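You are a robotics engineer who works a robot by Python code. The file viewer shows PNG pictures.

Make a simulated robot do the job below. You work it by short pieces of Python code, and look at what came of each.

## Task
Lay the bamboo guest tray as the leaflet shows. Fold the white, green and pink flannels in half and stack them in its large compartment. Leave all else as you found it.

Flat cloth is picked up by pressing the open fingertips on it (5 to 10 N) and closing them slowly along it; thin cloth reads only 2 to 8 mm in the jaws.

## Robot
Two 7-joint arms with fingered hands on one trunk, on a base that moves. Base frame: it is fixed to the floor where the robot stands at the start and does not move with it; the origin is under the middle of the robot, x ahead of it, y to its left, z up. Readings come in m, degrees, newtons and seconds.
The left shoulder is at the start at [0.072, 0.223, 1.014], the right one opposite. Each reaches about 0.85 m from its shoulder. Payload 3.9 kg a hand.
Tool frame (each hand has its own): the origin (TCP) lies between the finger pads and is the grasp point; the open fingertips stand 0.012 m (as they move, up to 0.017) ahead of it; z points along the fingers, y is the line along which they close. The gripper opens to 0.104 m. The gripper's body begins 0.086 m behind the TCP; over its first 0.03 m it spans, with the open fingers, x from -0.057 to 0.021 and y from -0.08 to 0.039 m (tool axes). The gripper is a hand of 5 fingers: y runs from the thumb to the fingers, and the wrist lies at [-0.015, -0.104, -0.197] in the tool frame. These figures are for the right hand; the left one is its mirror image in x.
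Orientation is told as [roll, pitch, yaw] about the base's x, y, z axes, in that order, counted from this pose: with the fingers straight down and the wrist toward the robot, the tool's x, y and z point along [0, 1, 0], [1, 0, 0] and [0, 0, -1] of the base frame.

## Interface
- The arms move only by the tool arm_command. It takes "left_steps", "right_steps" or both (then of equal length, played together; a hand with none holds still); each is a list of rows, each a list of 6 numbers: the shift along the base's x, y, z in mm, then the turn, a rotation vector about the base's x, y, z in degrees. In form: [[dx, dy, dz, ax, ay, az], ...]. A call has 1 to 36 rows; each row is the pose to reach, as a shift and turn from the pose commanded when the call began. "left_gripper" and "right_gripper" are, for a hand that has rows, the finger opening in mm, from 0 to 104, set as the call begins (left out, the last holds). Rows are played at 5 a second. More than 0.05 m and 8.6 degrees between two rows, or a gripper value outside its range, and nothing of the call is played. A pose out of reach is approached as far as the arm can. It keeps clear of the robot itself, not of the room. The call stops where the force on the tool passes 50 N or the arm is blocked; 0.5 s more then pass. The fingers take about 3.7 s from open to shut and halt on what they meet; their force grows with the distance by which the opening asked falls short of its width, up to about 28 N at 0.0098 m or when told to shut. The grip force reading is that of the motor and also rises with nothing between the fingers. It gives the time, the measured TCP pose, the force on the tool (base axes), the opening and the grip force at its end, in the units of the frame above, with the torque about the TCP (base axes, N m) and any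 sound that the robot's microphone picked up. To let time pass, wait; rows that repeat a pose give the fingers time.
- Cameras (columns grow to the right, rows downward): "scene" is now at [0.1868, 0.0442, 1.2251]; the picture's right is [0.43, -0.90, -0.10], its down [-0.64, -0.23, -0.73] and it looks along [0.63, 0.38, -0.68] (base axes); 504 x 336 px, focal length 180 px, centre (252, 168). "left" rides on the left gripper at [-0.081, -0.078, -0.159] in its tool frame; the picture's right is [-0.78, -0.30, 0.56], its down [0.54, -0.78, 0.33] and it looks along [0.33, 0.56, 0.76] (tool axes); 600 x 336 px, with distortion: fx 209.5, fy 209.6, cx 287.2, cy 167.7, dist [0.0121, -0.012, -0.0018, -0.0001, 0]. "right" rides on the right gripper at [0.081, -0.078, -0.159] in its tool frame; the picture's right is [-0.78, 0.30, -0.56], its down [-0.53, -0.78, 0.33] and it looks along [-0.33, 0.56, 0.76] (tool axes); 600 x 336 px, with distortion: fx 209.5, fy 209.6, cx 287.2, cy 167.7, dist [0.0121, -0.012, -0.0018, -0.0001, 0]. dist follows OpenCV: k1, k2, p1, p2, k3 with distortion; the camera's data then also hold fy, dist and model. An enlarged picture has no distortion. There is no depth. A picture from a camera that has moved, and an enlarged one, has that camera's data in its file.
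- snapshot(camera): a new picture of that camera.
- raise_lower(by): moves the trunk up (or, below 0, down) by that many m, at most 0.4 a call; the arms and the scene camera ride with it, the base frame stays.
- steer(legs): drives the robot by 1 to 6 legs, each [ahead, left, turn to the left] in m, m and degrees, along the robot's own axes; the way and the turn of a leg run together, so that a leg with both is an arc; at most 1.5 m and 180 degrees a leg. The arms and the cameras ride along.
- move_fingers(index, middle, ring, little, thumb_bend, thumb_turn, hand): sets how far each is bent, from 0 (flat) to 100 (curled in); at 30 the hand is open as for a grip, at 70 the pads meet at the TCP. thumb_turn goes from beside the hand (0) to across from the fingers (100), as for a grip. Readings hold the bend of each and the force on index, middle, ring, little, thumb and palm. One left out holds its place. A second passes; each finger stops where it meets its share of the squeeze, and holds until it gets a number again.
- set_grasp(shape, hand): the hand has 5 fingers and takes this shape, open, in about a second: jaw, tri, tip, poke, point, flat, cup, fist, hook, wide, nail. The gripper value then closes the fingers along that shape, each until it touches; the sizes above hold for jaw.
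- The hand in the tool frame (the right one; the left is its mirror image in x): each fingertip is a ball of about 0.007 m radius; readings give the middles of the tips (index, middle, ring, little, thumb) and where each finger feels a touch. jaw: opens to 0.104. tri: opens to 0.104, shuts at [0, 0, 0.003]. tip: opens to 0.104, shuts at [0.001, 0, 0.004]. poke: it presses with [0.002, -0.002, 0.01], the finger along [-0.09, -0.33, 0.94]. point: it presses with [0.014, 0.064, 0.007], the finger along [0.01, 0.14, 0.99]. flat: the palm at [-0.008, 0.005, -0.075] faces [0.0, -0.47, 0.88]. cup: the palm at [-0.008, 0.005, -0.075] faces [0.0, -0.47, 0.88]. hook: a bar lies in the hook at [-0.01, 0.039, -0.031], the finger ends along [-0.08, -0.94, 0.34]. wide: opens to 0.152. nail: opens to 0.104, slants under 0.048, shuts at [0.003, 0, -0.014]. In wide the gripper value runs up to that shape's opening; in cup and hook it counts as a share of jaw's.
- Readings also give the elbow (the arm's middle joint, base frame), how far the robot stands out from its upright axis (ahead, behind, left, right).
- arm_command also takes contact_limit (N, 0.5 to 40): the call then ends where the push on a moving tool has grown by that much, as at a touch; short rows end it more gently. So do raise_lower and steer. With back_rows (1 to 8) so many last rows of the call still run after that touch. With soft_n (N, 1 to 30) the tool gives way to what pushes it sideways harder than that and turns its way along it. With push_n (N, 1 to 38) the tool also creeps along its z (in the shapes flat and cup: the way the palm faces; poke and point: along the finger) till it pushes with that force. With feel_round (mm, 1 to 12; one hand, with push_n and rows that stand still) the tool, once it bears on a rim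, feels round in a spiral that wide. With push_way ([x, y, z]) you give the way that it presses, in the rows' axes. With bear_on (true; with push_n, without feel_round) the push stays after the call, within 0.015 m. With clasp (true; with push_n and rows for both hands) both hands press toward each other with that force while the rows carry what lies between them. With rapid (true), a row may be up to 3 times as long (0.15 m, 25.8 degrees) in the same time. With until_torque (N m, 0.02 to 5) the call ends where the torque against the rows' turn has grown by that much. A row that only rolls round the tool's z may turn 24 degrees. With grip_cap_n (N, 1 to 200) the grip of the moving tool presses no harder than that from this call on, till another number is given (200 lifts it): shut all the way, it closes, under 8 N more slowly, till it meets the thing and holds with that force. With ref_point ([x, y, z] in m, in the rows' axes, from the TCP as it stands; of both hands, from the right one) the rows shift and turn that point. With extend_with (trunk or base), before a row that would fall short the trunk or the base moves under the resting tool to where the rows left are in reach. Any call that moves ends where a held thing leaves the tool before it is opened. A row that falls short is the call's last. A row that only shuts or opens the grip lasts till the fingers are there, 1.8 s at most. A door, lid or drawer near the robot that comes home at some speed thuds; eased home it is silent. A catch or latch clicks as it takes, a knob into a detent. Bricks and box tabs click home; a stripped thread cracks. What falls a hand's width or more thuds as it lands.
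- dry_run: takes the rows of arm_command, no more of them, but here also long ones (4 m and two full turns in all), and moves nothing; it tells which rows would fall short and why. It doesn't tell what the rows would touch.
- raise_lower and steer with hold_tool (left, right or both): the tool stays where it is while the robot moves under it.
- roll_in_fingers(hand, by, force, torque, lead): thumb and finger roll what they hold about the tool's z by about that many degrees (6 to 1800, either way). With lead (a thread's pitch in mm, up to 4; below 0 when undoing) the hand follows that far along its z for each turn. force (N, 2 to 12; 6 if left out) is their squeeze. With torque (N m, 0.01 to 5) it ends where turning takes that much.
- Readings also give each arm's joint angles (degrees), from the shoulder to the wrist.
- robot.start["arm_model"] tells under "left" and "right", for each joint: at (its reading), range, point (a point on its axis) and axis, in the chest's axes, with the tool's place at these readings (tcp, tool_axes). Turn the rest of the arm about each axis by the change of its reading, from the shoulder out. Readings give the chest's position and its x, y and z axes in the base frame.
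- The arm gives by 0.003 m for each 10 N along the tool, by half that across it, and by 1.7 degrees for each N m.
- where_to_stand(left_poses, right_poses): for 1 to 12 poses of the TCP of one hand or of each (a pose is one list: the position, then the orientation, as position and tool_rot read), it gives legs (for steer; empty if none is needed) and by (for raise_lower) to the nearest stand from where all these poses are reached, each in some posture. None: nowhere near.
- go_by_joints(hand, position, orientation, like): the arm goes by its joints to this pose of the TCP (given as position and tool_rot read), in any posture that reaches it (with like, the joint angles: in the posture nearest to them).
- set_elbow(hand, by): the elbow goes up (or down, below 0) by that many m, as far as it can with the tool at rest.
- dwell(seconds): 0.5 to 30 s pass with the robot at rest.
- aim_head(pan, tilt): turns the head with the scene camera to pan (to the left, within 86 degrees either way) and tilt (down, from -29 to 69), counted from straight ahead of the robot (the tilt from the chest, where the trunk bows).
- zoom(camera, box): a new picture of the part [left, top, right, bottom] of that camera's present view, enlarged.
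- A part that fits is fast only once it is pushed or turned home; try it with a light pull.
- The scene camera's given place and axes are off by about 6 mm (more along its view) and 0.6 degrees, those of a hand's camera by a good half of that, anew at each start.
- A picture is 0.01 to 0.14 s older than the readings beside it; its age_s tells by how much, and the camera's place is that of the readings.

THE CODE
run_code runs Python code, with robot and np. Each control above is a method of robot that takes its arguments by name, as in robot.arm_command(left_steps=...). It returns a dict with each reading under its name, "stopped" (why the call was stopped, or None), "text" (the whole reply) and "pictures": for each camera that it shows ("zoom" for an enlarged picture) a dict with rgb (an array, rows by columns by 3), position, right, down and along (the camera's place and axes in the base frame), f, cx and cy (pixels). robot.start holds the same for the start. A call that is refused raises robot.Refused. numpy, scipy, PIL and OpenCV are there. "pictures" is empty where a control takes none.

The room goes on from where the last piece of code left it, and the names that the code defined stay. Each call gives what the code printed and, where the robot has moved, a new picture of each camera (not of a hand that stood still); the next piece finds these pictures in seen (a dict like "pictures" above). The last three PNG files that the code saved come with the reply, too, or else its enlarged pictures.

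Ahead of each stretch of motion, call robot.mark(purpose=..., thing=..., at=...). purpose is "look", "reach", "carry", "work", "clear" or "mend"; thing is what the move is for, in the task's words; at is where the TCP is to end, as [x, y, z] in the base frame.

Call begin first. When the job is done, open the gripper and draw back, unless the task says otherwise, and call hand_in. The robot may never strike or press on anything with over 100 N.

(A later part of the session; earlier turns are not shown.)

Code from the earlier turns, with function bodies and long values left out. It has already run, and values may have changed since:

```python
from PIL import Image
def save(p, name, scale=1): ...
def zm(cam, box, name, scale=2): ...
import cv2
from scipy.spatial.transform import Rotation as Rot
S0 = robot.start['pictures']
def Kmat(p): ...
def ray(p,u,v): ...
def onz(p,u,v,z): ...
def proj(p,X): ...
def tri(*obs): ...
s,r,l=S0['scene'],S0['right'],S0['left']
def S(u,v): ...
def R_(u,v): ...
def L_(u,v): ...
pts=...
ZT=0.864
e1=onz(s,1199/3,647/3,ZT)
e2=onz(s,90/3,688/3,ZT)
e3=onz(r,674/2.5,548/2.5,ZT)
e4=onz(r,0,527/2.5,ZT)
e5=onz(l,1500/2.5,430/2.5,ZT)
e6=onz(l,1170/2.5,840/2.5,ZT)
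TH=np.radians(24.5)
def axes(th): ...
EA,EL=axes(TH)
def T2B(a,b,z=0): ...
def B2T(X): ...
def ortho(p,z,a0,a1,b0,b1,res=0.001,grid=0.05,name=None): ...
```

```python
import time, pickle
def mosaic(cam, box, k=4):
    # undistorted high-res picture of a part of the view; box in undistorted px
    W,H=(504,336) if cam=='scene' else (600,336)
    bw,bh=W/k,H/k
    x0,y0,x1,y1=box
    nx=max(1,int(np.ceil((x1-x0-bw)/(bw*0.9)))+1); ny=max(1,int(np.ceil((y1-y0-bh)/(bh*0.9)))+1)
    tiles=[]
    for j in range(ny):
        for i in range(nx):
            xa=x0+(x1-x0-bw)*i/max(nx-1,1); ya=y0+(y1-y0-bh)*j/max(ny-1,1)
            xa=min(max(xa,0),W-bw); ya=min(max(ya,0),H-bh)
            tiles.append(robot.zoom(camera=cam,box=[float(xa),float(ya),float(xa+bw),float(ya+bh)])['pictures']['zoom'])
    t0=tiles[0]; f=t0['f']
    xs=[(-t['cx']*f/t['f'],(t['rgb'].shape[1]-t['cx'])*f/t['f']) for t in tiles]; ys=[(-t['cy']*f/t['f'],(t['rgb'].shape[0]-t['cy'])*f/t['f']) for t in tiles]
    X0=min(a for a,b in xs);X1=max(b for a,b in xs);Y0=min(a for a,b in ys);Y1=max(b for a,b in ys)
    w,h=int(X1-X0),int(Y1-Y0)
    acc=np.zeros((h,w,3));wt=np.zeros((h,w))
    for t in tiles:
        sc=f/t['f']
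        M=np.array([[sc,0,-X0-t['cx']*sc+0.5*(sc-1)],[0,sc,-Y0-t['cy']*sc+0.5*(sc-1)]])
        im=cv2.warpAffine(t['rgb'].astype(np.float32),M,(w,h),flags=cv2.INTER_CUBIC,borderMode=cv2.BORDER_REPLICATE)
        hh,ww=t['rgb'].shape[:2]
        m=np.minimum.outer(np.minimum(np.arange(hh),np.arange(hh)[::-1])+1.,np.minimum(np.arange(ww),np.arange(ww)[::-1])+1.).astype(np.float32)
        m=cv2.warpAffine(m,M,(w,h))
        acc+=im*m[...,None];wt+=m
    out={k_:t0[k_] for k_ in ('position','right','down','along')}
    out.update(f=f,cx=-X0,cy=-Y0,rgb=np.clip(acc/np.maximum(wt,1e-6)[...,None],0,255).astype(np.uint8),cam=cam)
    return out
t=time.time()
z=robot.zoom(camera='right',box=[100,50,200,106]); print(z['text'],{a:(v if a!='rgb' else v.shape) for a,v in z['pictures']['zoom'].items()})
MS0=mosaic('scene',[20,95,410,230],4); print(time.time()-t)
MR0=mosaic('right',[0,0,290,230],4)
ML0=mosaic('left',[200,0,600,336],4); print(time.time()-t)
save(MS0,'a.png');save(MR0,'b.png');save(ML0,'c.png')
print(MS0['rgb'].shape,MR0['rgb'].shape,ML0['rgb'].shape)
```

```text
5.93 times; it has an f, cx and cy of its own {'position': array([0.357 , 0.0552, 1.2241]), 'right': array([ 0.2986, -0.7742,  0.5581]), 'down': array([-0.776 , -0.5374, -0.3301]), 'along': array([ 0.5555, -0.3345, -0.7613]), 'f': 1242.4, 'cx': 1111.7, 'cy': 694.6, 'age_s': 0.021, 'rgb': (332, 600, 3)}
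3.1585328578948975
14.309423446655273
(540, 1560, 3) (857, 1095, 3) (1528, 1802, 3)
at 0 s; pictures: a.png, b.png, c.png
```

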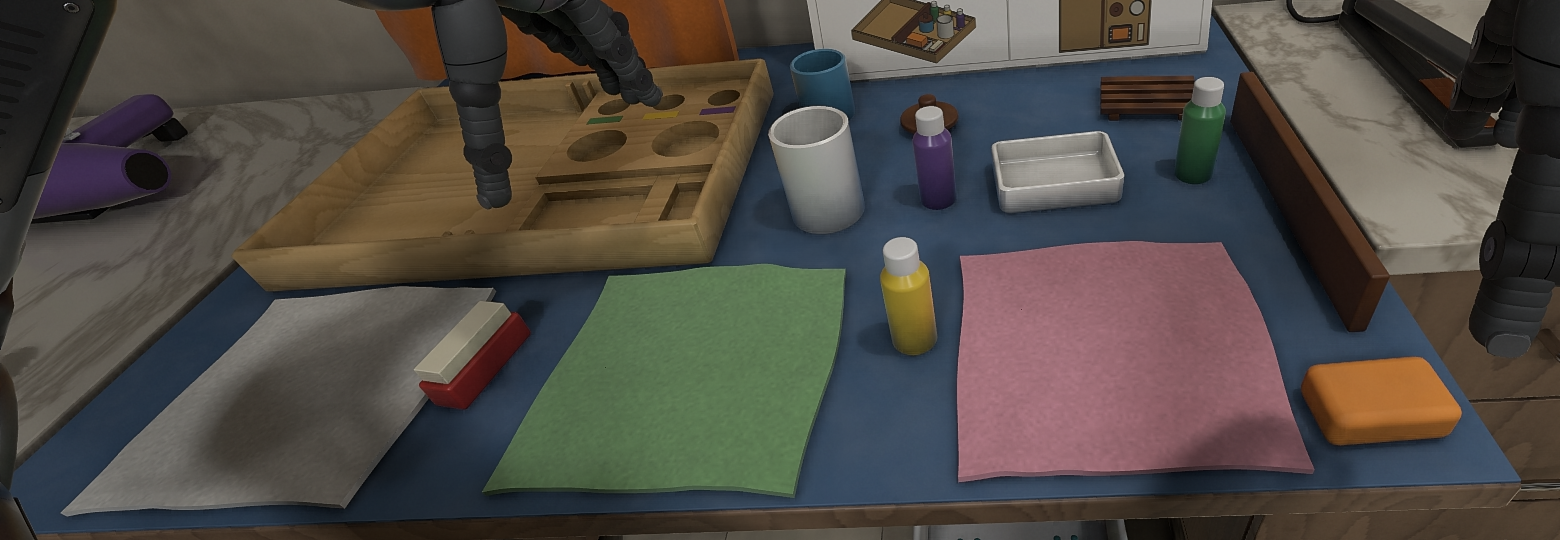

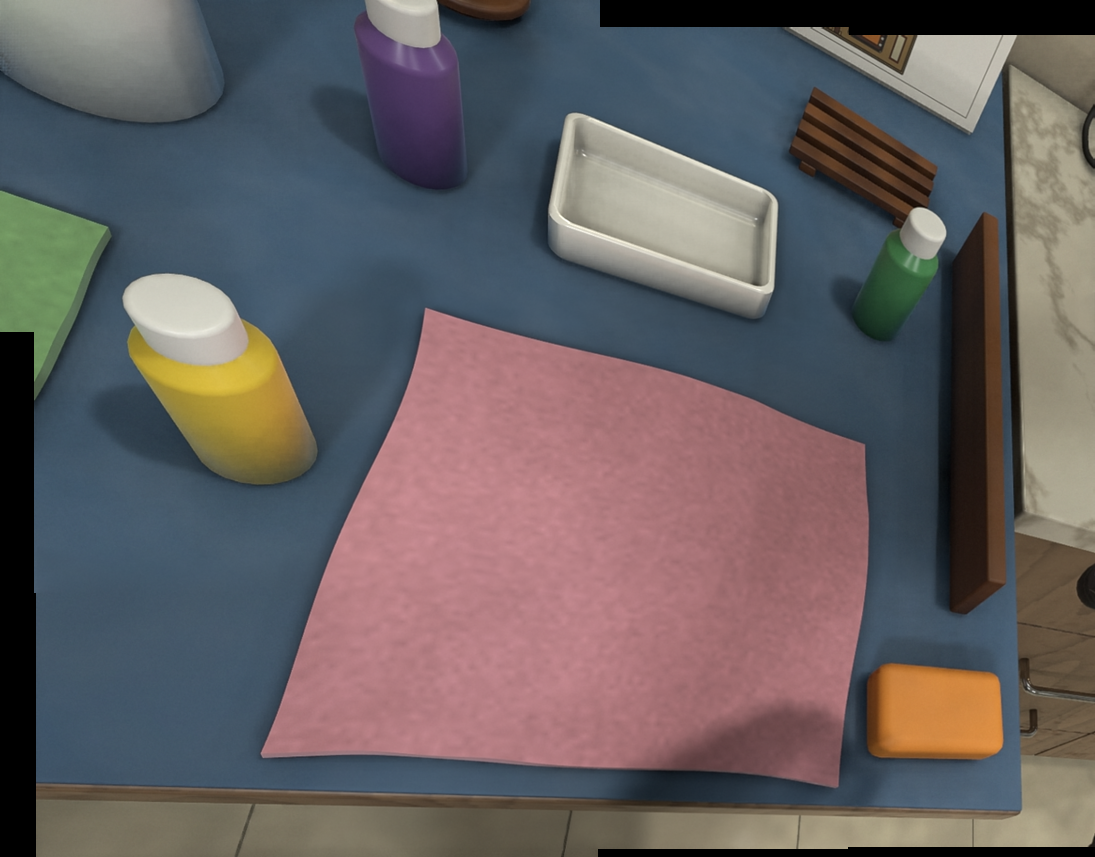

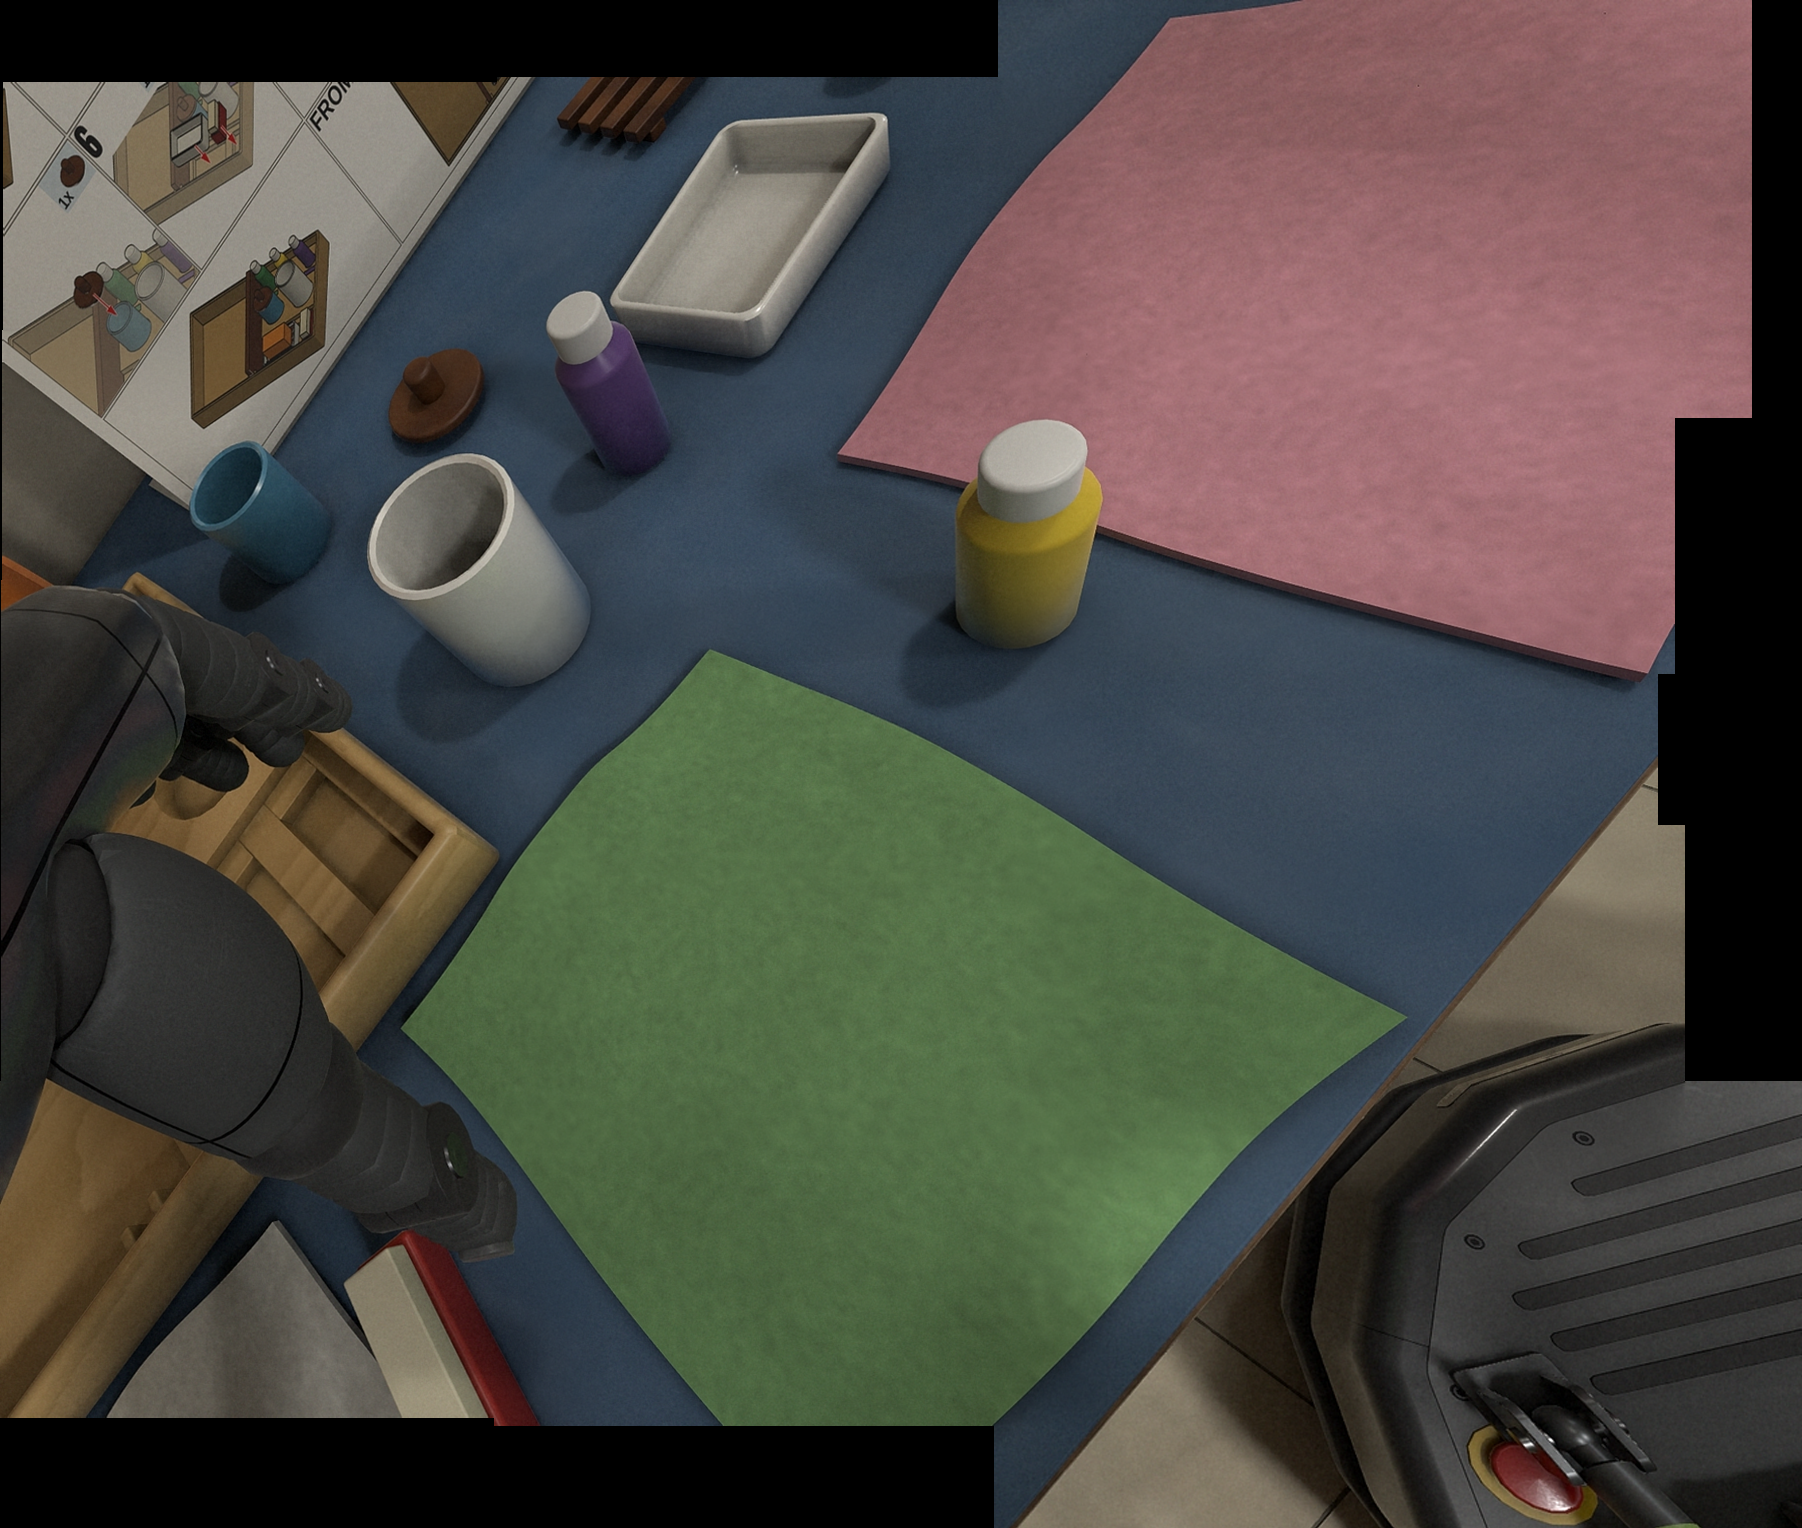

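```python
for z in (0.1,0.2,0.3):
    print(z,'L',[B2T(onz(ML0,u,v,z))[:2] for u,v in [(1284,1300),(1310,1190),(1400,1085),(1560,1038),(1670,1025),(1320,1440)]])
    print(z,'R',[B2T(onz(r,u/2.5,v/2.5,z))[:2] for u,v in [(30,790),(200,712),(295,710),(365,738),(412,810)]])
print('cabinet',[B2T(onz(s,u/3,v/3,0.0))[:2] for u,v in [(513,690),(450,850),(390,1000),(960,750),(975,765),(1500,755)]])
print('basket',[B2T(onz(s,u/3,v/3,0.0))[:2] for u,v in [(765,800),(895,800)]])
def pose(a,b,z,yaw,pitch=0,roll=0):
    X=T2B(a,b,z); return [float(X[0]),float(X[1]),float(X[2]),roll,pitch,yaw+np.degrees(TH)]
def wts(**k):
    x=robot.where_to_stand(**k); print(x['text'])
wts(right_poses=[pose(0.65,-0.265,0.90,90),pose(0.76,0.385,0.91,90),pose(0.76,0.385,1.0,90)])
wts(right_poses=[pose(0.70,-0.205,0.93,0),pose(0.86,0.35,0.93,30),pose(0.86,0.35,1.03,30)])
wts(left_poses=[pose(0.86,0.35,0.93,0),pose(0.845,0.125,0.90,-20),pose(0.86,0.35,1.03,0)])
```

```text
0.1 L [array([0.2206, 0.1399]), array([0.2481, 0.0539]), array([ 0.2488, -0.0566]), array([ 0.204 , -0.1463]), array([ 0.1701, -0.1895]), array([0.1625, 0.2122])]
0.1 R [array([0.1846, 0.2058]), array([0.2664, 0.0483]), array([ 0.2583, -0.0641]), array([ 0.2079, -0.1636]), array([ 0.0954, -0.2455])]
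0.2 L [array([0.242 , 0.1426]), array([0.267 , 0.0645]), array([ 0.2676, -0.0358]), array([ 0.227 , -0.1172]), array([ 0.1962, -0.1564]), array([0.1893, 0.2082])]
0.2 R [array([0.1991, 0.1788]), array([0.2737, 0.0353]), array([ 0.2663, -0.0671]), array([ 0.2203, -0.1578]), array([ 0.1179, -0.2323])]
0.3 L [array([0.2634, 0.1453]), array([0.2858, 0.0751]), array([ 0.2864, -0.0149]), array([ 0.2499, -0.088 ]), array([ 0.2223, -0.1233]), array([0.216 , 0.2042])]
0.3 R [array([0.2136, 0.1518]), array([0.2809, 0.0223]), array([ 0.2742, -0.0701]), array([ 0.2328, -0.1519]), array([ 0.1403, -0.2192])]
cabinet [array([0.8575, 0.7209]), array([0.5015, 0.7269]), array([0.271 , 0.7326]), array([ 0.6886, -0.3533]), array([ 0.6568, -0.3765]), array([ 0.6619, -1.3873])]
basket [array([0.592 , 0.0703]), array([ 0.5897, -0.1984])]
legs: [[0.15, 0.225, 0.0], [0.0, 0.0, 60.0]]
by: 0.1
legs: [[0.15, 0.45, 0.0], [0.0, 0.0, 15.0]]
by: 0.1
legs: [[0.15, 0.15, 0.0]]
by: 0.0
at 0 s; pictures: scene
```

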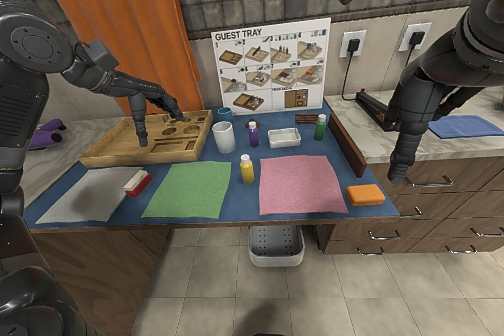

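```python
LOG=[]
def show(x,keys=None):
    global ST
    ST=x; LOG.append({k:v for k,v in x.items() if k!='pictures'})
    print(x['text'])
robot.mark(purpose='look',thing='room beside the guest tray',at=[0.4359,-0.0266,1.185])
x=robot.raise_lower(by=0.12); show(x)
x=robot.aim_head(pan=65,tilt=45); show(x)
save(x['pictures']['scene'],'a.png',3)
```

```text
t: 2.0
left_position: [0.4194, 0.4208, 1.1426]
left_tool_rot: [-0.4, 0.2, 0.1]
left_ft_force: [-0.2, -0.1, -0.1]
left_torque: [0.02, -0.05, 0.01]
left_finger_gap: 0.1037
left_grasp_force: 0.0
left_shape: jaw
left_bend: [30.0, 30.0, 30.0, 30.0, 30.0, 97.0]
left_finger forces: [0.0, 0.0, 0.0, 0.0, 0.0, 0.0]
left_fingertips: [[-0.0054, 0.0585, 0.0028], [0.0109, 0.0594, 0.0038], [0.0284, 0.0593, 0.0004], [0.0434, 0.057, -0.0189], [-0.0001, -0.0589, 0.0017]]
left_joint angles: [70.7, 73.1, -22.2, 107.2, 78.7, -102.8, 23.7]
left_elbow: [0.129, 0.534, 1.124]
right_position: [0.4367, -0.0267, 1.1842]
right_tool_rot: [-0.1, -0.1, 0.1]
right_ft_force: [0.1, 0.2, 0.1]
right_torque: [-0.04, 0.04, -0.02]
right_finger_gap: 0.1037
right_grasp_force: 0.0
right_shape: jaw
right_bend: [30.0, 30.0, 30.0, 30.0, 30.0, 97.0]
right_finger forces: [0.1, 0.0, 0.1, 0.1, 0.1, 0.0]
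right_fingertips: [[0.0059, 0.0577, 0.0043], [-0.0114, 0.0587, 0.0043], [-0.0279, 0.0591, -0.0001], [-0.0428, 0.0565, -0.019], [-0.0001, -0.0594, 0.0018]]
right_joint angles: [120.6, 22.7, -77.0, 103.0, -97.0, 100.8, -101.4]
right_elbow: [0.301, -0.331, 1.292]
trunk travel left (down, up): [-0.264, 0.128]
robot x, y, heading: [-0.0003, -0.0041, 0.0]
stands out: [0.51, 0.39, 0.61, 0.39]
chest position: [-0.011, 0.0019, 1.148]
chest axes: [[0.9981, -0.0001, -0.0618], [0.0, 1.0, -0.0017], [0.0618, 0.0017, 0.9981]]
head pan, tilt: [26.4, 31.6]
t: 3.5
left_position: [0.4192, 0.4212, 1.1428]
left_tool_rot: [-0.3, 0.1, 0.1]
left_ft_force: [0.0, 0.0, 0.3]
left_torque: [0.0, 0.01, 0.0]
left_finger_gap: 0.1037
left_grasp_force: 0.0
left_shape: jaw
left_bend: [30.0, 30.0, 30.0, 30.0, 30.0, 97.0]
left_finger forces: [0.0, 0.0, 0.1, 0.0, 0.0, 0.1]
left_fingertips: [[-0.0054, 0.0585, 0.0028], [0.0109, 0.0594, 0.0038], [0.0284, 0.0593, 0.0004], [0.0434, 0.057, -0.0189], [-0.0001, -0.0589, 0.0017]]
left_joint angles: [70.6, 73.2, -22.2, 107.2, 78.7, -102.7, 23.6]
left_elbow: [0.129, 0.534, 1.124]
right_position: [0.436, -0.0268, 1.1852]
right_tool_rot: [-0.2, -0.1, 0.1]
right_ft_force: [0.3, 0.2, 0.0]
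right_torque: [-0.03, 0.04, -0.02]
right_finger_gap: 0.1037
right_grasp_force: 0.1
right_shape: jaw
right_bend: [30.0, 30.0, 30.0, 30.0, 30.0, 97.0]
right_finger forces: [0.1, 0.0, 0.0, 0.0, 0.0, 0.1]
right_fingertips: [[0.0059, 0.0577, 0.0043], [-0.0114, 0.0587, 0.0043], [-0.0279, 0.0591, -0.0001], [-0.0428, 0.0565, -0.019], [-0.0001, -0.0594, 0.0018]]
right_joint angles: [120.7, 22.7, -77.0, 103.0, -96.9, 100.9, -101.5]
right_elbow: [0.301, -0.331, 1.292]
trunk travel left (down, up): [-0.264, 0.128]
robot x, y, heading: [-0.0003, -0.0041, 0.0]
stands out: [0.51, 0.39, 0.61, 0.39]
chest position: [-0.0115, 0.002, 1.1481]
chest axes: [[0.9981, -0.0001, -0.0614], [0.0, 1.0, -0.0017], [0.0614, 0.0017, 0.9981]]
head pan, tilt: [64.9, 45.0]
Traceback (most recent call last):
  File "code10", line 10, in <module>
    save(x['pictures']['scene'],'a.png',3)
         ~~~~~~~~~~~~~^^^^^^^^^
KeyError: 'scene'
at 3 s; pictures: scene, right, left
```

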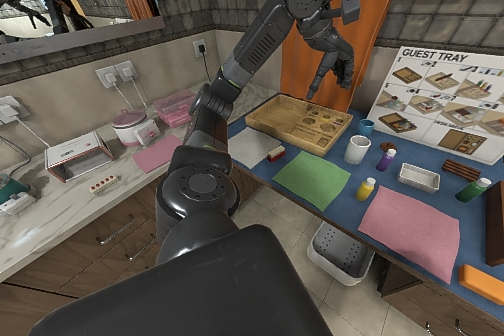

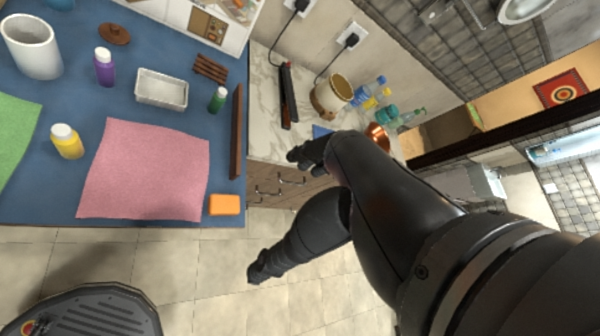

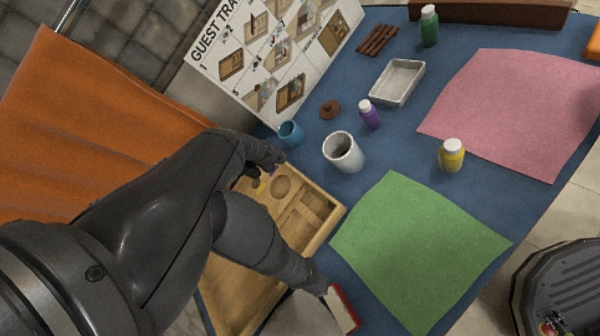

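```python
s1=seen['scene']; print({a:(v if a!='rgb' else v.shape) for a,v in s1.items()})
MS1=mosaic('scene',[215,40,504,300],4)
MR1=mosaic('right',[0,0,270,240],4)
ML1=mosaic('left',[180,0,600,336],4)
for M in (MS1,MR1,ML1): M['st']=LOG[-1]
for M in (MS0,MR0,ML0): M['st']={k:v for k,v in robot.start.items() if k!='pictures'}
save(MS1,'a.png'); ortho(s1,ZT,-0.2,1.1,0.2,1.5,res=0.0015,grid=0.1,name='b.png')
for uv in [(265,225),(310,300),(328,335),(40,335)]:
    print([ (onz(s1,*uv,z)).round(3) for z in (1.2,1.1,1.0,0.864)])
```

```text
{'position': array([0.0575, 0.0797, 1.354 ]), 'right': array([ 0.9039, -0.4241, -0.0549]), 'down': array([-0.3428, -0.6418, -0.686 ]), 'along': array([ 0.2557,  0.6389, -0.7256]), 'f': 179.8, 'cx': 252.0, 'cy': 168.0, 'age_s': 0.027, 'rgb': (336, 504, 3)}
[array([0.092, 0.146, 1.2  ]), array([0.114, 0.188, 1.1  ]), array([0.137, 0.231, 1.   ]), array([0.167, 0.289, 0.864])]
[array([0.094, 0.084, 1.2  ]), array([0.118, 0.086, 1.1  ]), array([0.141, 0.088, 1.   ]), array([0.174, 0.092, 0.864])]
[array([0.093, 0.065, 1.2  ]), array([0.116, 0.055, 1.1  ]), array([0.139, 0.045, 1.   ]), array([0.17 , 0.031, 0.864])]
[array([-0.076,  0.144,  1.2  ]), array([-0.163,  0.186,  1.1  ]), array([-0.25 ,  0.228,  1.   ]), array([-0.368,  0.285,  0.864])]
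at 3 s; pictures: a.png, b.png
```

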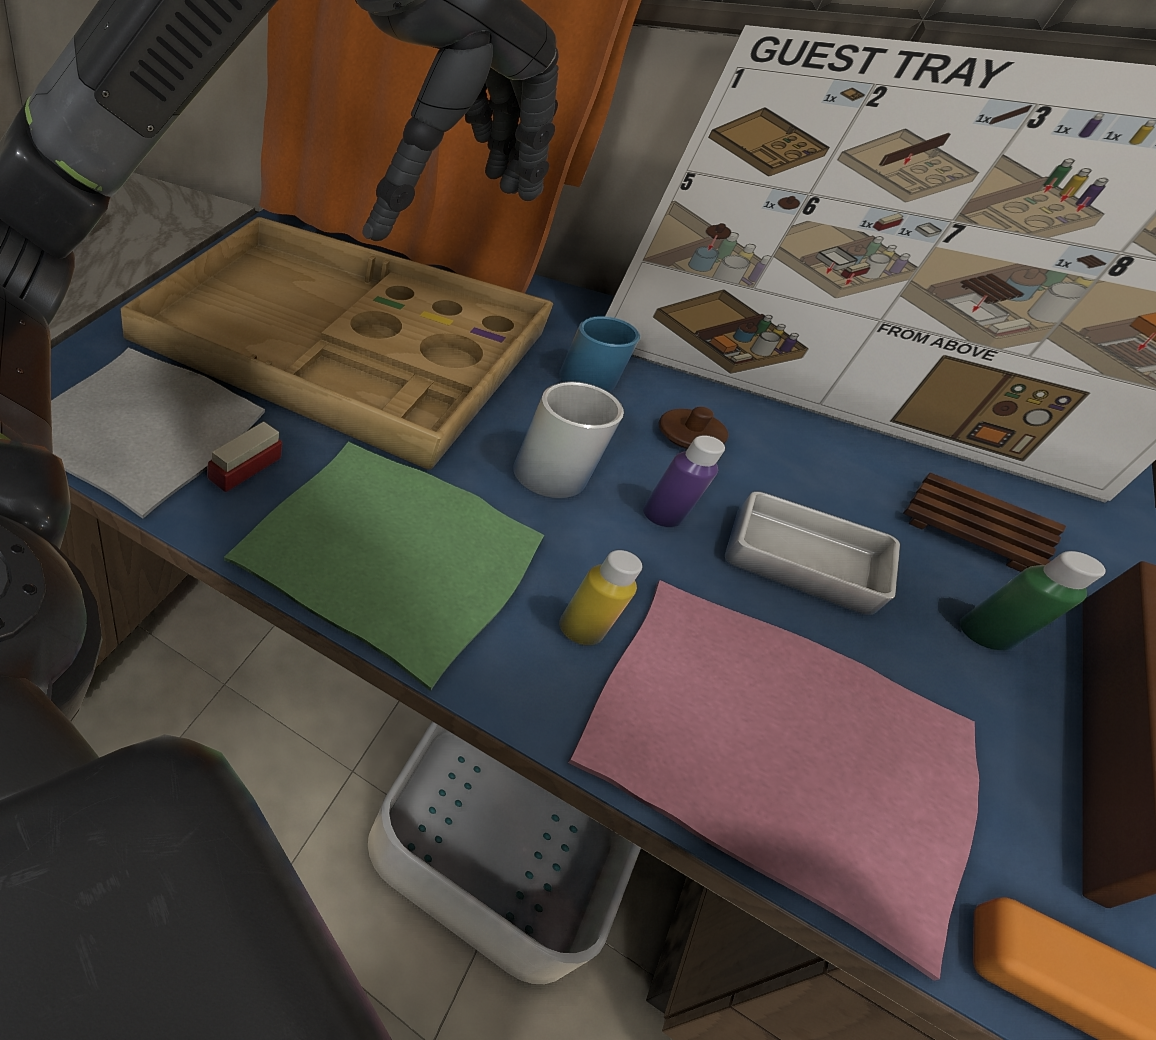

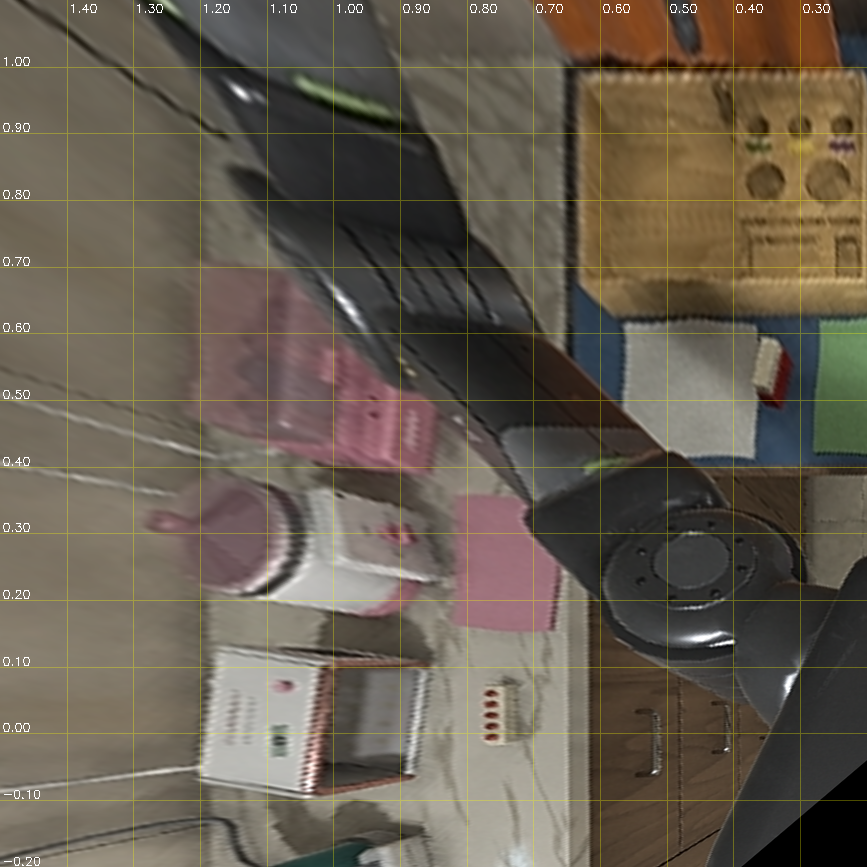

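```python
from scipy.optimize import least_squares
AM=robot.start['arm_model']
R0=np.array([[0,1,0],[1,0,0],[0,0,-1.]]).T
def rpy2R(rpy): return Rot.from_euler('xyz',rpy,degrees=True).as_matrix()@R0
def R2rpy(R): return Rot.from_matrix(R@R0.T).as_euler('xyz',degrees=True)
def fk(h,q,full=False):
    m=AM[h]; R=np.eye(3);t=np.zeros(3);P=[]
    for i in range(7):
        ax=np.array(m['axis'][i]);ax=ax/np.linalg.norm(ax);pt=np.array(m['point'][i])
        P.append(R@pt+t)
        Ri=Rot.from_rotvec(ax*np.radians(q[i]-m['at'][i])).as_matrix()
        t=R@(pt-Ri@pt)+t;R=R@Ri
    out=(R@np.array(m['tcp'])+t,R@np.array(m['tool_axes']).T)
    return out+(np.array(P),) if full else out
def chest(st): return np.array(st['chest position']),np.array(st['chest axes']).T
st=LOG[-1];cp,cR=chest(st)
for h in ('left','right'):
    p,R=fk(h,st[h+'_joint angles']);print(cp+cR@p,R2rpy(cR@R),st[h+'_position'])
def chest_at(a,b,head,dz=0.12):
    k=dz/0.12; x=0.034-0.045*k; tilt=12.6-9.05*k
    Rz=Rot.from_euler('z',np.degrees(TH)+head,degrees=True).as_matrix()
    return T2B(a,b,0)+Rz@np.array([x,0.005,1.0225+0.1255*k]), Rz@Rot.from_euler('y',tilt,degrees=True).as_matrix()
def ik(h,P,R,ch,q0,margin=4):
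    cp,cR=ch; Pl=cR.T@(np.array(P)-cp);Rl=cR.T@R
    rg=np.array(AM[h]['range']);lo=rg[:,0]+margin;hi=rg[:,1]-margin
    q0=np.clip(np.array(q0,float),lo+.01,hi-.01)
    def f(q):
        p,Rr=fk(h,q); return np.r_[(p-Pl)*1000,Rot.from_matrix(Rr@Rl.T).as_rotvec()*200,(q-q0)*0.003]
    sol=least_squares(f,q0,bounds=(lo,hi),max_nfev=60)
    return sol.x,np.linalg.norm(sol.fun[:6]),cp+cR@fk(h,sol.x,True)[2][3]
def RT(yaw,pitch=0,roll=0): # orientation told in the table's axes
    return Rot.from_euler('z',TH).as_matrix()@rpy2R([roll,pitch,yaw])
def chk(h,ch,poses,q=None):
    q=LOG[-1][h+'_joint angles'] if q is None else q
    for nm,a,b,z,*o in poses:
        q,e,el=ik(h,T2B(a,b,z),RT(*o),ch,q)
        print('%-10s err %.1f'%(nm,e),q.round(0),'elbow',B2T(el).round(2))
RP=[('divpick',0.65,-0.265,0.90,90),('divplace',0.76,0.385,0.91,90),('gpick',0.70,-0.205,0.93,0),('gplace',0.86,0.35,0.93,20),('jar',0.845,0.125,0.9,0),('dish',0.70,-0.09,0.88,0),('dishpl',0.68,0.32,0.89,0),('grate',0.82,-0.19,0.88,0),('soap',0.45,-0.255,0.88,0),('yellow',0.525,0.02,0.93,0)]
for stand in [(0.22,0.22,0),(0.24,0.18,15)]:
    print(stand); chk('right',chest_at(*stand),RP)
    chk('left',chest_at(*stand),[('gplace',0.86,0.35,0.93,0),('jar',0.845,0.125,0.9,-20),('brush',0.515,0.33,0.89,-90),('brushpl',0.68,0.235,0.9,-90)])
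```

```text
[0.4176 0.4198 1.1443] [-0.2067  0.083   0.0785] [0.4192, 0.4212, 1.1428]
[ 0.4344 -0.0286  1.1857] [-0.0882 -0.082   0.0994] [0.436, -0.0268, 1.1852]
(0.22, 0.22, 0)
divpick    err 92.7 [  80.   48. -143.    6. -160. -111. -127.] elbow [ 0.47 -0.23  1.08]
divplace   err 36.6 [ 112.  -10. -143.   60. -160.  -34.  -88.] elbow [0.56 0.07 1.23]
gpick      err 0.0 [ 137.   78. -143.  106. -104.   45. -147.] elbow [ 0.32 -0.32  1.19]
gplace     err 0.0 [ 103.  -12. -118.   43.  -86.   46. -138.] elbow [0.56 0.09 1.19]
jar        err 0.0 [ 111.   18. -128.   80. -107.   45. -105.] elbow [ 0.55 -0.09  1.23]
dish       err 0.0 [ 122.   64. -138.  116. -127.   44. -111.] elbow [ 0.39 -0.29  1.2 ]
dishpl     err 0.0 [ 104.   -1. -111.   96. -120.   75.  -74.] elbow [0.57 0.02 1.2 ]
grate      err 0.0 [  98.   59. -110.   78. -100.   40. -154.] elbow [ 0.43 -0.27  1.15]
soap       err 0.0 [  61.  128.  -91.  132. -102.   20. -168.] elbow [ 0.09 -0.27  1.24]
yellow     err 56.4 [ 113.   62. -112.  140. -113.   75.  -99.] elbow [ 0.41 -0.28  1.19]
gplace     err 0.0 [ 70.  22. -53.  78.  36. -82.  41.] elbow [0.54 0.55 1.03]
jar        err 0.0 [ 78.  -3. -71.  56.  44. -67.  38.] elbow [0.56 0.41 1.07]
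brush      err 0.0 [ 60.  57. -66. 133.  87. -64. -21.] elbow [0.41 0.71 1.05]
brushpl    err 0.0 [ 72.  28. -68.  93.  90. -70. -32.] elbow [0.53 0.58 1.04]
(0.24, 0.18, 15)
divpick    err 0.0 [ -27.  132.  -44.   86. -160.  -67. -147.] elbow [ 0.5  -0.24  1.32]
divplace   err 141.6 [ -62.  143.   53.  110.  -98.   11. -168.] elbow [ 0.61 -0.14  1.25]
gpick      err 0.0 [ -55.   69.   63.  123. -116.   67. -149.] elbow [ 0.32 -0.35  1.08]
gplace     err 141.9 [ -62.  143.   55.  103. -122.   31.  -97.] elbow [ 0.61 -0.14  1.25]
jar        err 9.9 [ -62.  143.   47.  101. -118.   51.  -88.] elbow [ 0.61 -0.14  1.25]
dish       err 0.0 [ -61.   87.   50.  132. -135.   62. -112.] elbow [ 0.41 -0.34  1.13]
dishpl     err 124.3 [ -62.  143.   56.  125. -126.   52.  -65.] elbow [ 0.61 -0.14  1.25]
grate      err 0.0 [ -61.   94.   51.  100. -115.   45. -139.] elbow [ 0.45 -0.33  1.15]
soap       err 58.8 [ -62.   26.   75.  140. -112.   77. -168.] elbow [ 0.11 -0.25  1.02]
yellow     err 104.4 [-30. 143.  26. 140. -93.  55. -81.] elbow [ 0.53 -0.17  1.36]
gplace     err 0.0 [ 74.   7. -57.  66.  39. -76.  33.] elbow [0.5  0.51 1.05]
jar        err 0.0 [ 82. -16. -78.  47.  54. -60.  31.] elbow [0.53 0.38 1.09]
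brush      err 0.0 [ 65.  46. -69. 125.  94. -69. -34.] elbow [0.36 0.68 1.04]
brushpl    err 0.0 [ 74.  15. -71.  84.  94. -73. -43.] elbow [0.48 0.55 1.05]
at 3 s; pictures: none, as the robot has not moved
```

```python
def ikbest(h,P,R,ch,q0,w=0.02):
    cp,cR=ch; Pl=cR.T@(np.array(P)-cp);Rl=cR.T@R
    rg=np.array(AM[h]['range']);lo=rg[:,0]+2;hi=rg[:,1]-2
    mid=rg.mean(1);half=(rg[:,1]-rg[:,0])/2
    q0=np.clip(np.array(q0,float),lo+.01,hi-.01)
    def f(q):
        p,Rr=fk(h,q); return np.r_[(p-Pl)*1000,Rot.from_matrix(Rr@Rl.T).as_rotvec()*200,((q-mid)/half)**3*1.0]
    sol=least_squares(f,q0,bounds=(lo,hi),max_nfev=100)
    return sol.x,np.linalg.norm(sol.fun[:6]),cp+cR@fk(h,sol.x,True)[2][3]
QN=[75,40,-50,90,60,-80,20]; QF=[75,40,-50,90,-120,80,-140]
def chk2(h,ch,poses,q0=QN):
    for nm,a,b,z,*o in poses:
        q,e,el=ikbest(h,T2B(a,b,z),RT(*o),ch,q0)
        print('  %-10s err %5.1f'%(nm,e),q.round(0),'elbow',B2T(el).round(2))
for stand in [(0.22,0.22,0),(0.24,0.18,10)]:
    for q0 in (QN,QF):
        print(stand,q0); chk2('right',chest_at(*stand),RP,q0)
LP=[('divpick',0.65,-0.265,0.90,-90),('divplace',0.76,0.385,0.91,-90),('gpick',0.70,-0.205,0.93,-30),('gplace',0.86,0.35,0.93,0),('jar',0.845,0.125,0.9,0),('dish',0.70,-0.09,0.88,0),('dishpl',0.68,0.32,0.89,0),('grate',0.82,-0.19,0.88,0),('soap',0.45,-0.255,0.88,0),('yellow',0.525,0.02,0.93,0)]
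print('left');chk2('left',chest_at(0.22,-0.05,0),LP)
```

```text
(0.22, 0.22, 0) [75, 40, -50, 90, 60, -80, 20]
  divpick    err   0.0 [ 73.  70. -69.  62. 120. -94. -98.] elbow [ 0.37 -0.3   1.11]
  divplace   err   0.0 [ 83.  -7. -75.  44.  96. -66. -45.] elbow [0.57 0.06 1.09]
  gpick      err   0.0 [ 58.  81. -54. 106.  69. -59.  27.] elbow [ 0.31 -0.32  1.12]
  gplace     err   0.0 [ 88.  -9. -82.  43.  59. -61.  37.] elbow [0.57 0.07 1.12]
  jar        err   0.0 [ 82.  26. -81.  80.  48. -71.  59.] elbow [ 0.55 -0.12  1.09]
  dish       err   0.0 [ 62.  70. -65. 116.  50. -64.  50.] elbow [ 0.36 -0.3   1.08]
  dishpl     err   0.0 [ 92.   2. -99.  96.  51. -85.  99.] elbow [0.58 0.01 1.14]
  grate      err   0.0 [ 66.  58. -59.  78.  63. -58.  19.] elbow [ 0.42 -0.27  1.07]
  soap       err   0.0 [ 42. 128. -82. 132.  68.  -8.  27.] elbow [ 0.13 -0.27  1.29]
  yellow     err  49.5 [ 109.   63. -109.  142.   64.  -77.   82.] elbow [ 0.41 -0.28  1.18]
(0.22, 0.22, 0) [75, 40, -50, 90, -120, 80, -140]
  divpick    err  80.3 [  81.   46. -145.    4. -162. -113. -127.] elbow [ 0.47 -0.23  1.08]
  divplace   err  78.1 [ 109.   -1. -123.   81.  -90.   18. -170.] elbow [0.57 0.02 1.22]
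  gpick      err   0.0 [  77.   82.  -75.  106. -109.   56. -151.] elbow [ 0.31 -0.32  1.13]
  gplace     err   0.0 [  94.   -9.  -97.   43. -107.   56. -139.] elbow [0.57 0.07 1.15]
  jar        err   0.0 [  95.   25. -102.   80. -121.   61. -113.] elbow [ 0.55 -0.12  1.15]
  dish       err   0.0 [  78.   71.  -84.  116. -128.   59. -125.] elbow [ 0.37 -0.3   1.11]
  dishpl     err   0.0 [ 101.    0. -108.   96. -122.   78.  -76.] elbow [0.57 0.02 1.18]
  grate      err   0.0 [  87.   61.  -93.   78. -106.   46. -156.] elbow [ 0.42 -0.28  1.12]
  soap       err   0.0 [  36.  129.  -80.  132. -128.    5. -135.] elbow [ 0.15 -0.27  1.31]
  yellow     err  49.5 [ 107.   63. -106.  142. -116.   78.  -99.] elbow [ 0.41 -0.28  1.18]
(0.24, 0.18, 10) [75, 40, -50, 90, 60, -80, 20]
  divpick    err   0.0 [ 55.  93. -63.  84. 131. -81. -96.] elbow [ 0.37 -0.35  1.15]
  divplace   err   0.0 [ 81.   4. -74.  60.  89. -64. -30.] elbow [0.62 0.02 1.08]
  gpick      err   0.0 [ 45. 103. -52. 121.  68. -47.  44.] elbow [ 0.33 -0.35  1.2 ]
  gplace     err   0.0 [ 88.   2. -83.  59.  53. -68.  51.] elbow [0.63 0.03 1.11]
  jar        err   0.0 [ 84.  37. -86.  94.  48. -76.  72.] elbow [ 0.6  -0.16  1.1 ]
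  dish       err   0.0 [ 47.  83. -55. 129.  45. -65.  64.] elbow [ 0.41 -0.34  1.11]
  dishpl     err   0.0 [  96.    5. -103.  100.   55.  -88.  109.] elbow [0.63 0.02 1.16]
  grate      err   0.0 [ 53.  76. -54.  96.  61. -56.  34.] elbow [ 0.44 -0.33  1.09]
  soap       err   0.0 [  49.  144. -103.  141.    4.   -4.   83.] elbow [ 0.16 -0.27  1.32]
  yellow     err  84.8 [ 116.   54. -114.  142.   75.  -85.   97.] elbow [ 0.54 -0.25  1.22]
(0.24, 0.18, 10) [75, 40, -50, 90, -120, 80, -140]
  divpick    err   0.0 [ -33.  134.  -34.   84. -161.  -68. -144.] elbow [ 0.49 -0.25  1.31]
  divplace   err  58.1 [ 107.    7. -118.   83.  -90.   26. -170.] elbow [ 0.63 -0.    1.21]
  gpick      err   0.0 [  14.  114.  -32.  121. -112.   32. -127.] elbow [ 0.35 -0.33  1.27]
  gplace     err   0.0 [  97.    2. -100.   59. -112.   59. -124.] elbow [0.63 0.03 1.16]
  jar        err   0.0 [  96.   36. -102.   94. -126.   68. -102.] elbow [ 0.61 -0.16  1.15]
  dish       err   0.0 [  57.   83.  -67.  129. -135.   64. -114.] elbow [ 0.41 -0.34  1.12]
  dishpl     err   0.0 [ 103.    3. -111.  100. -120.   81.  -66.] elbow [0.62 0.03 1.19]
  grate      err   0.0 [  76.   78.  -82.   96. -116.   50. -143.] elbow [ 0.44 -0.33  1.12]
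  soap       err   0.0 [  53.  144. -103.  141. -136.    6. -138.] elbow [ 0.15 -0.27  1.31]
  yellow     err  84.8 [ 117.   54. -114.  142. -105.   85.  -83.] elbow [ 0.54 -0.25  1.22]
left
  divpick    err   0.0 [ 81.  -6. -82.  70.  86. -59. -18.] elbow [0.56 0.12 1.08]
  divplace   err   0.0 [  83.   46.  -70.   34.  112.  -99. -101.] elbow [0.49 0.4  1.11]
  gpick      err   0.0 [ 90.   1. -89.  86.  54. -71.  61.] elbow [0.57 0.16 1.13]
  gplace     err   0.0 [ 75.  51. -61.  69.  65. -63.  16.] elbow [0.46 0.42 1.09]
  jar        err   0.0 [ 80.  35. -77.  83.  50. -69.  52.] elbow [0.52 0.35 1.08]
  dish       err   0.0 [ 89.  12. -98. 100.  47. -83.  94.] elbow [0.57 0.22 1.12]
  dishpl     err   0.0 [ 53.  78. -56. 116.  57. -59.  43.] elbow [0.32 0.49 1.1 ]
  grate      err   0.0 [ 83. -13. -86.  49.  45. -72.  68.] elbow [0.56 0.08 1.09]
  soap       err  22.4 [  73.  -21.  -94.  106.   39. -113.  116.] elbow [0.53 0.04 1.04]
  yellow     err  14.0 [ 100.   25. -100.  142.   58.  -99.  117.] elbow [0.55 0.3  1.18]
at 3 s; pictures: none, as the robot has not moved
```

```python
TH=np.radians(25.2); EA,EL=axes(TH)
def drive_to(a,b,head=0):
    x0,y0,h0=ST['robot x, y, heading']
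    X=T2B(a,b); d=Rot.from_euler('z',-h0,degrees=True).as_matrix()@np.array([X[0]-x0,X[1]-y0,0])
    th=np.radians(np.degrees(TH)+head-h0)
    if abs(th)>1e-3:
        M=np.array([[np.sin(th),-(1-np.cos(th))],[1-np.cos(th),np.sin(th)]])/th
        uv=np.linalg.solve(M,d[:2])
    else: uv=d[:2]
    return [float(uv[0]),float(uv[1]),float(np.degrees(th))]
leg=drive_to(0.22,0.21);print(leg)
robot.mark(purpose='reach',thing='divider of the guest tray',at=T2B(0.656,0.183,1.185).tolist())
x=robot.steer(legs=[leg]); show(x)
x=robot.aim_head(pan=-8,tilt=45); show(x)
print(B2T([*ST['robot x, y, heading'][:2],0]))
```

```text
[0.1714574084505786, 0.25895200670519114, 25.2]
t: 6.3
left_position: [0.3131, 0.8484, 1.1432]
left_tool_rot: [-0.1, 0.0, 25.4]
left_ft_force: [-0.3, -0.2, 0.1]
left_torque: [0.03, -0.03, 0.0]
left_finger_gap: 0.1037
left_grasp_force: 0.0
left_shape: jaw
left_bend: [30.0, 30.0, 30.0, 30.0, 30.0, 97.0]
left_finger forces: [0.0, 0.0, 0.0, 0.0, 0.0, 0.1]
left_fingertips: [[-0.0054, 0.0585, 0.0028], [0.0109, 0.0594, 0.0038], [0.0284, 0.0593, 0.0004], [0.0434, 0.057, -0.0189], [-0.0001, -0.0589, 0.0017]]
left_joint angles: [70.7, 73.1, -22.3, 107.4, 78.5, -102.8, 23.6]
left_elbow: [0.002, 0.827, 1.124]
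right_position: [0.5199, 0.451, 1.1854]
right_tool_rot: [-0.1, -0.1, 25.4]
right_ft_force: [-0.1, 0.0, -0.1]
right_torque: [-0.02, -0.01, 0.0]
right_finger_gap: 0.1037
right_grasp_force: 0.1
right_shape: jaw
right_bend: [30.0, 30.0, 30.0, 30.0, 30.0, 97.0]
right_finger forces: [0.0, 0.0, 0.0, 0.1, 0.0, 0.1]
right_fingertips: [[0.0059, 0.0577, 0.0043], [-0.0114, 0.0587, 0.0043], [-0.0279, 0.0591, -0.0001], [-0.0428, 0.0565, -0.019], [-0.0001, -0.0594, 0.0018]]
right_joint angles: [120.7, 22.7, -77.0, 103.0, -96.9, 100.9, -101.5]
right_elbow: [0.528, 0.118, 1.292]
trunk travel left (down, up): [-0.263, 0.128]
robot x, y, heading: [0.1148, 0.2862, 25.2]
stands out: [0.51, 0.39, 0.61, 0.39]
chest position: [0.1033, 0.2855, 1.1481]
chest axes: [[0.9022, 0.427, -0.0613], [-0.4279, 0.9038, -0.0014], [0.0548, 0.0275, 0.9981]]
head pan, tilt: [64.9, 45.0]
t: 8.1
left_position: [0.3131, 0.849, 1.143]
left_tool_rot: [-0.1, 0.0, 25.4]
left_ft_force: [0.0, -0.1, 0.1]
left_torque: [0.01, 0.0, 0.0]
left_finger_gap: 0.1037
left_grasp_force: 0.1
left_shape: jaw
left_bend: [30.0, 30.0, 30.0, 30.0, 30.0, 97.0]
left_finger forces: [0.1, 0.0, 0.0, 0.1, 0.0, 0.0]
left_fingertips: [[-0.0054, 0.0585, 0.0028], [0.0109, 0.0594, 0.0038], [0.0284, 0.0593, 0.0004], [0.0434, 0.057, -0.0189], [-0.0001, -0.0589, 0.0017]]
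left_joint angles: [70.7, 73.2, -22.2, 107.3, 78.6, -102.7, 23.6]
left_elbow: [0.002, 0.827, 1.124]
right_position: [0.5197, 0.4515, 1.1854]
right_tool_rot: [-0.2, -0.1, 25.4]
right_ft_force: [0.3, 0.3, 0.0]
right_torque: [-0.05, 0.04, 0.0]
right_finger_gap: 0.1037
right_grasp_force: 0.0
right_shape: jaw
right_bend: [30.0, 30.0, 30.0, 30.0, 30.0, 97.0]
right_finger forces: [0.1, 0.0, 0.0, 0.1, 0.0, 0.0]
right_fingertips: [[0.0059, 0.0577, 0.0043], [-0.0114, 0.0587, 0.0043], [-0.0279, 0.0591, -0.0001], [-0.0428, 0.0565, -0.019], [-0.0001, -0.0594, 0.0018]]
right_joint angles: [120.8, 22.6, -77.0, 102.9, -96.9, 100.9, -101.5]
right_elbow: [0.528, 0.119, 1.292]
trunk travel left (down, up): [-0.263, 0.128]
robot x, y, heading: [0.1148, 0.2862, 25.2]
stands out: [0.51, 0.39, 0.61, 0.39]
chest position: [0.1033, 0.2857, 1.1481]
chest axes: [[0.9022, 0.427, -0.0614], [-0.4279, 0.9038, -0.0017], [0.0548, 0.0278, 0.9981]]
head pan, tilt: [-8.0, 45.0]
[0.2257 0.2101 0.    ]
at 8 s; pictures: scene, right, left
```

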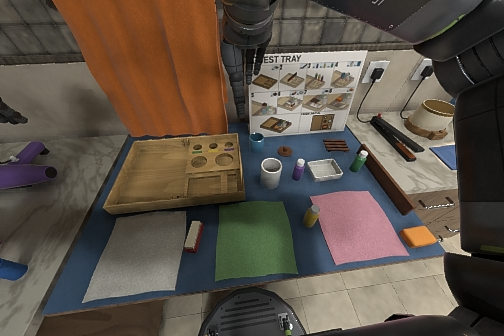

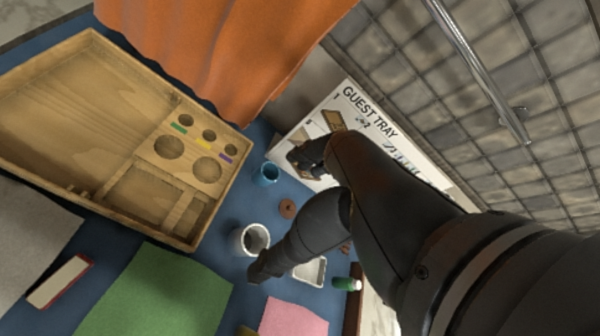

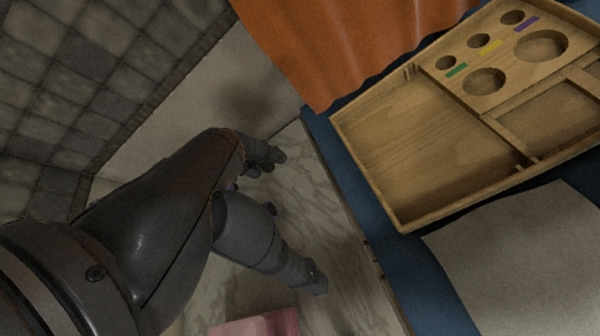

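```python
VIEWS={'S0':MS0,'R0':MR0,'L0':ML0,'S1':MS1,'R1':MR1,'L1':ML1}
for k,v in VIEWS.items(): v['stand']=0
STAND=1
def grab(name,cam,box,k=4):
    M=mosaic(cam,box,k); M['st']=LOG[-1]; M['stand']=STAND; VIEWS[name]=M; return M
MS2=grab('S2','scene',[70,45,450,310],5)
MR2=grab('R2','right',[0,15,380,336],4)
ML2=grab('L2','left',[310,0,600,336],4)
save(MS2,'a.png');save(MR2,'b.png');save(ML2,'c.png')
print([v['rgb'].shape for v in (MS2,MR2,ML2)])
```

```text
[(1325, 1900, 3), (1239, 1470, 3), (1508, 1348, 3)]
at 8 s; pictures: a.png, b.png, c.png
```

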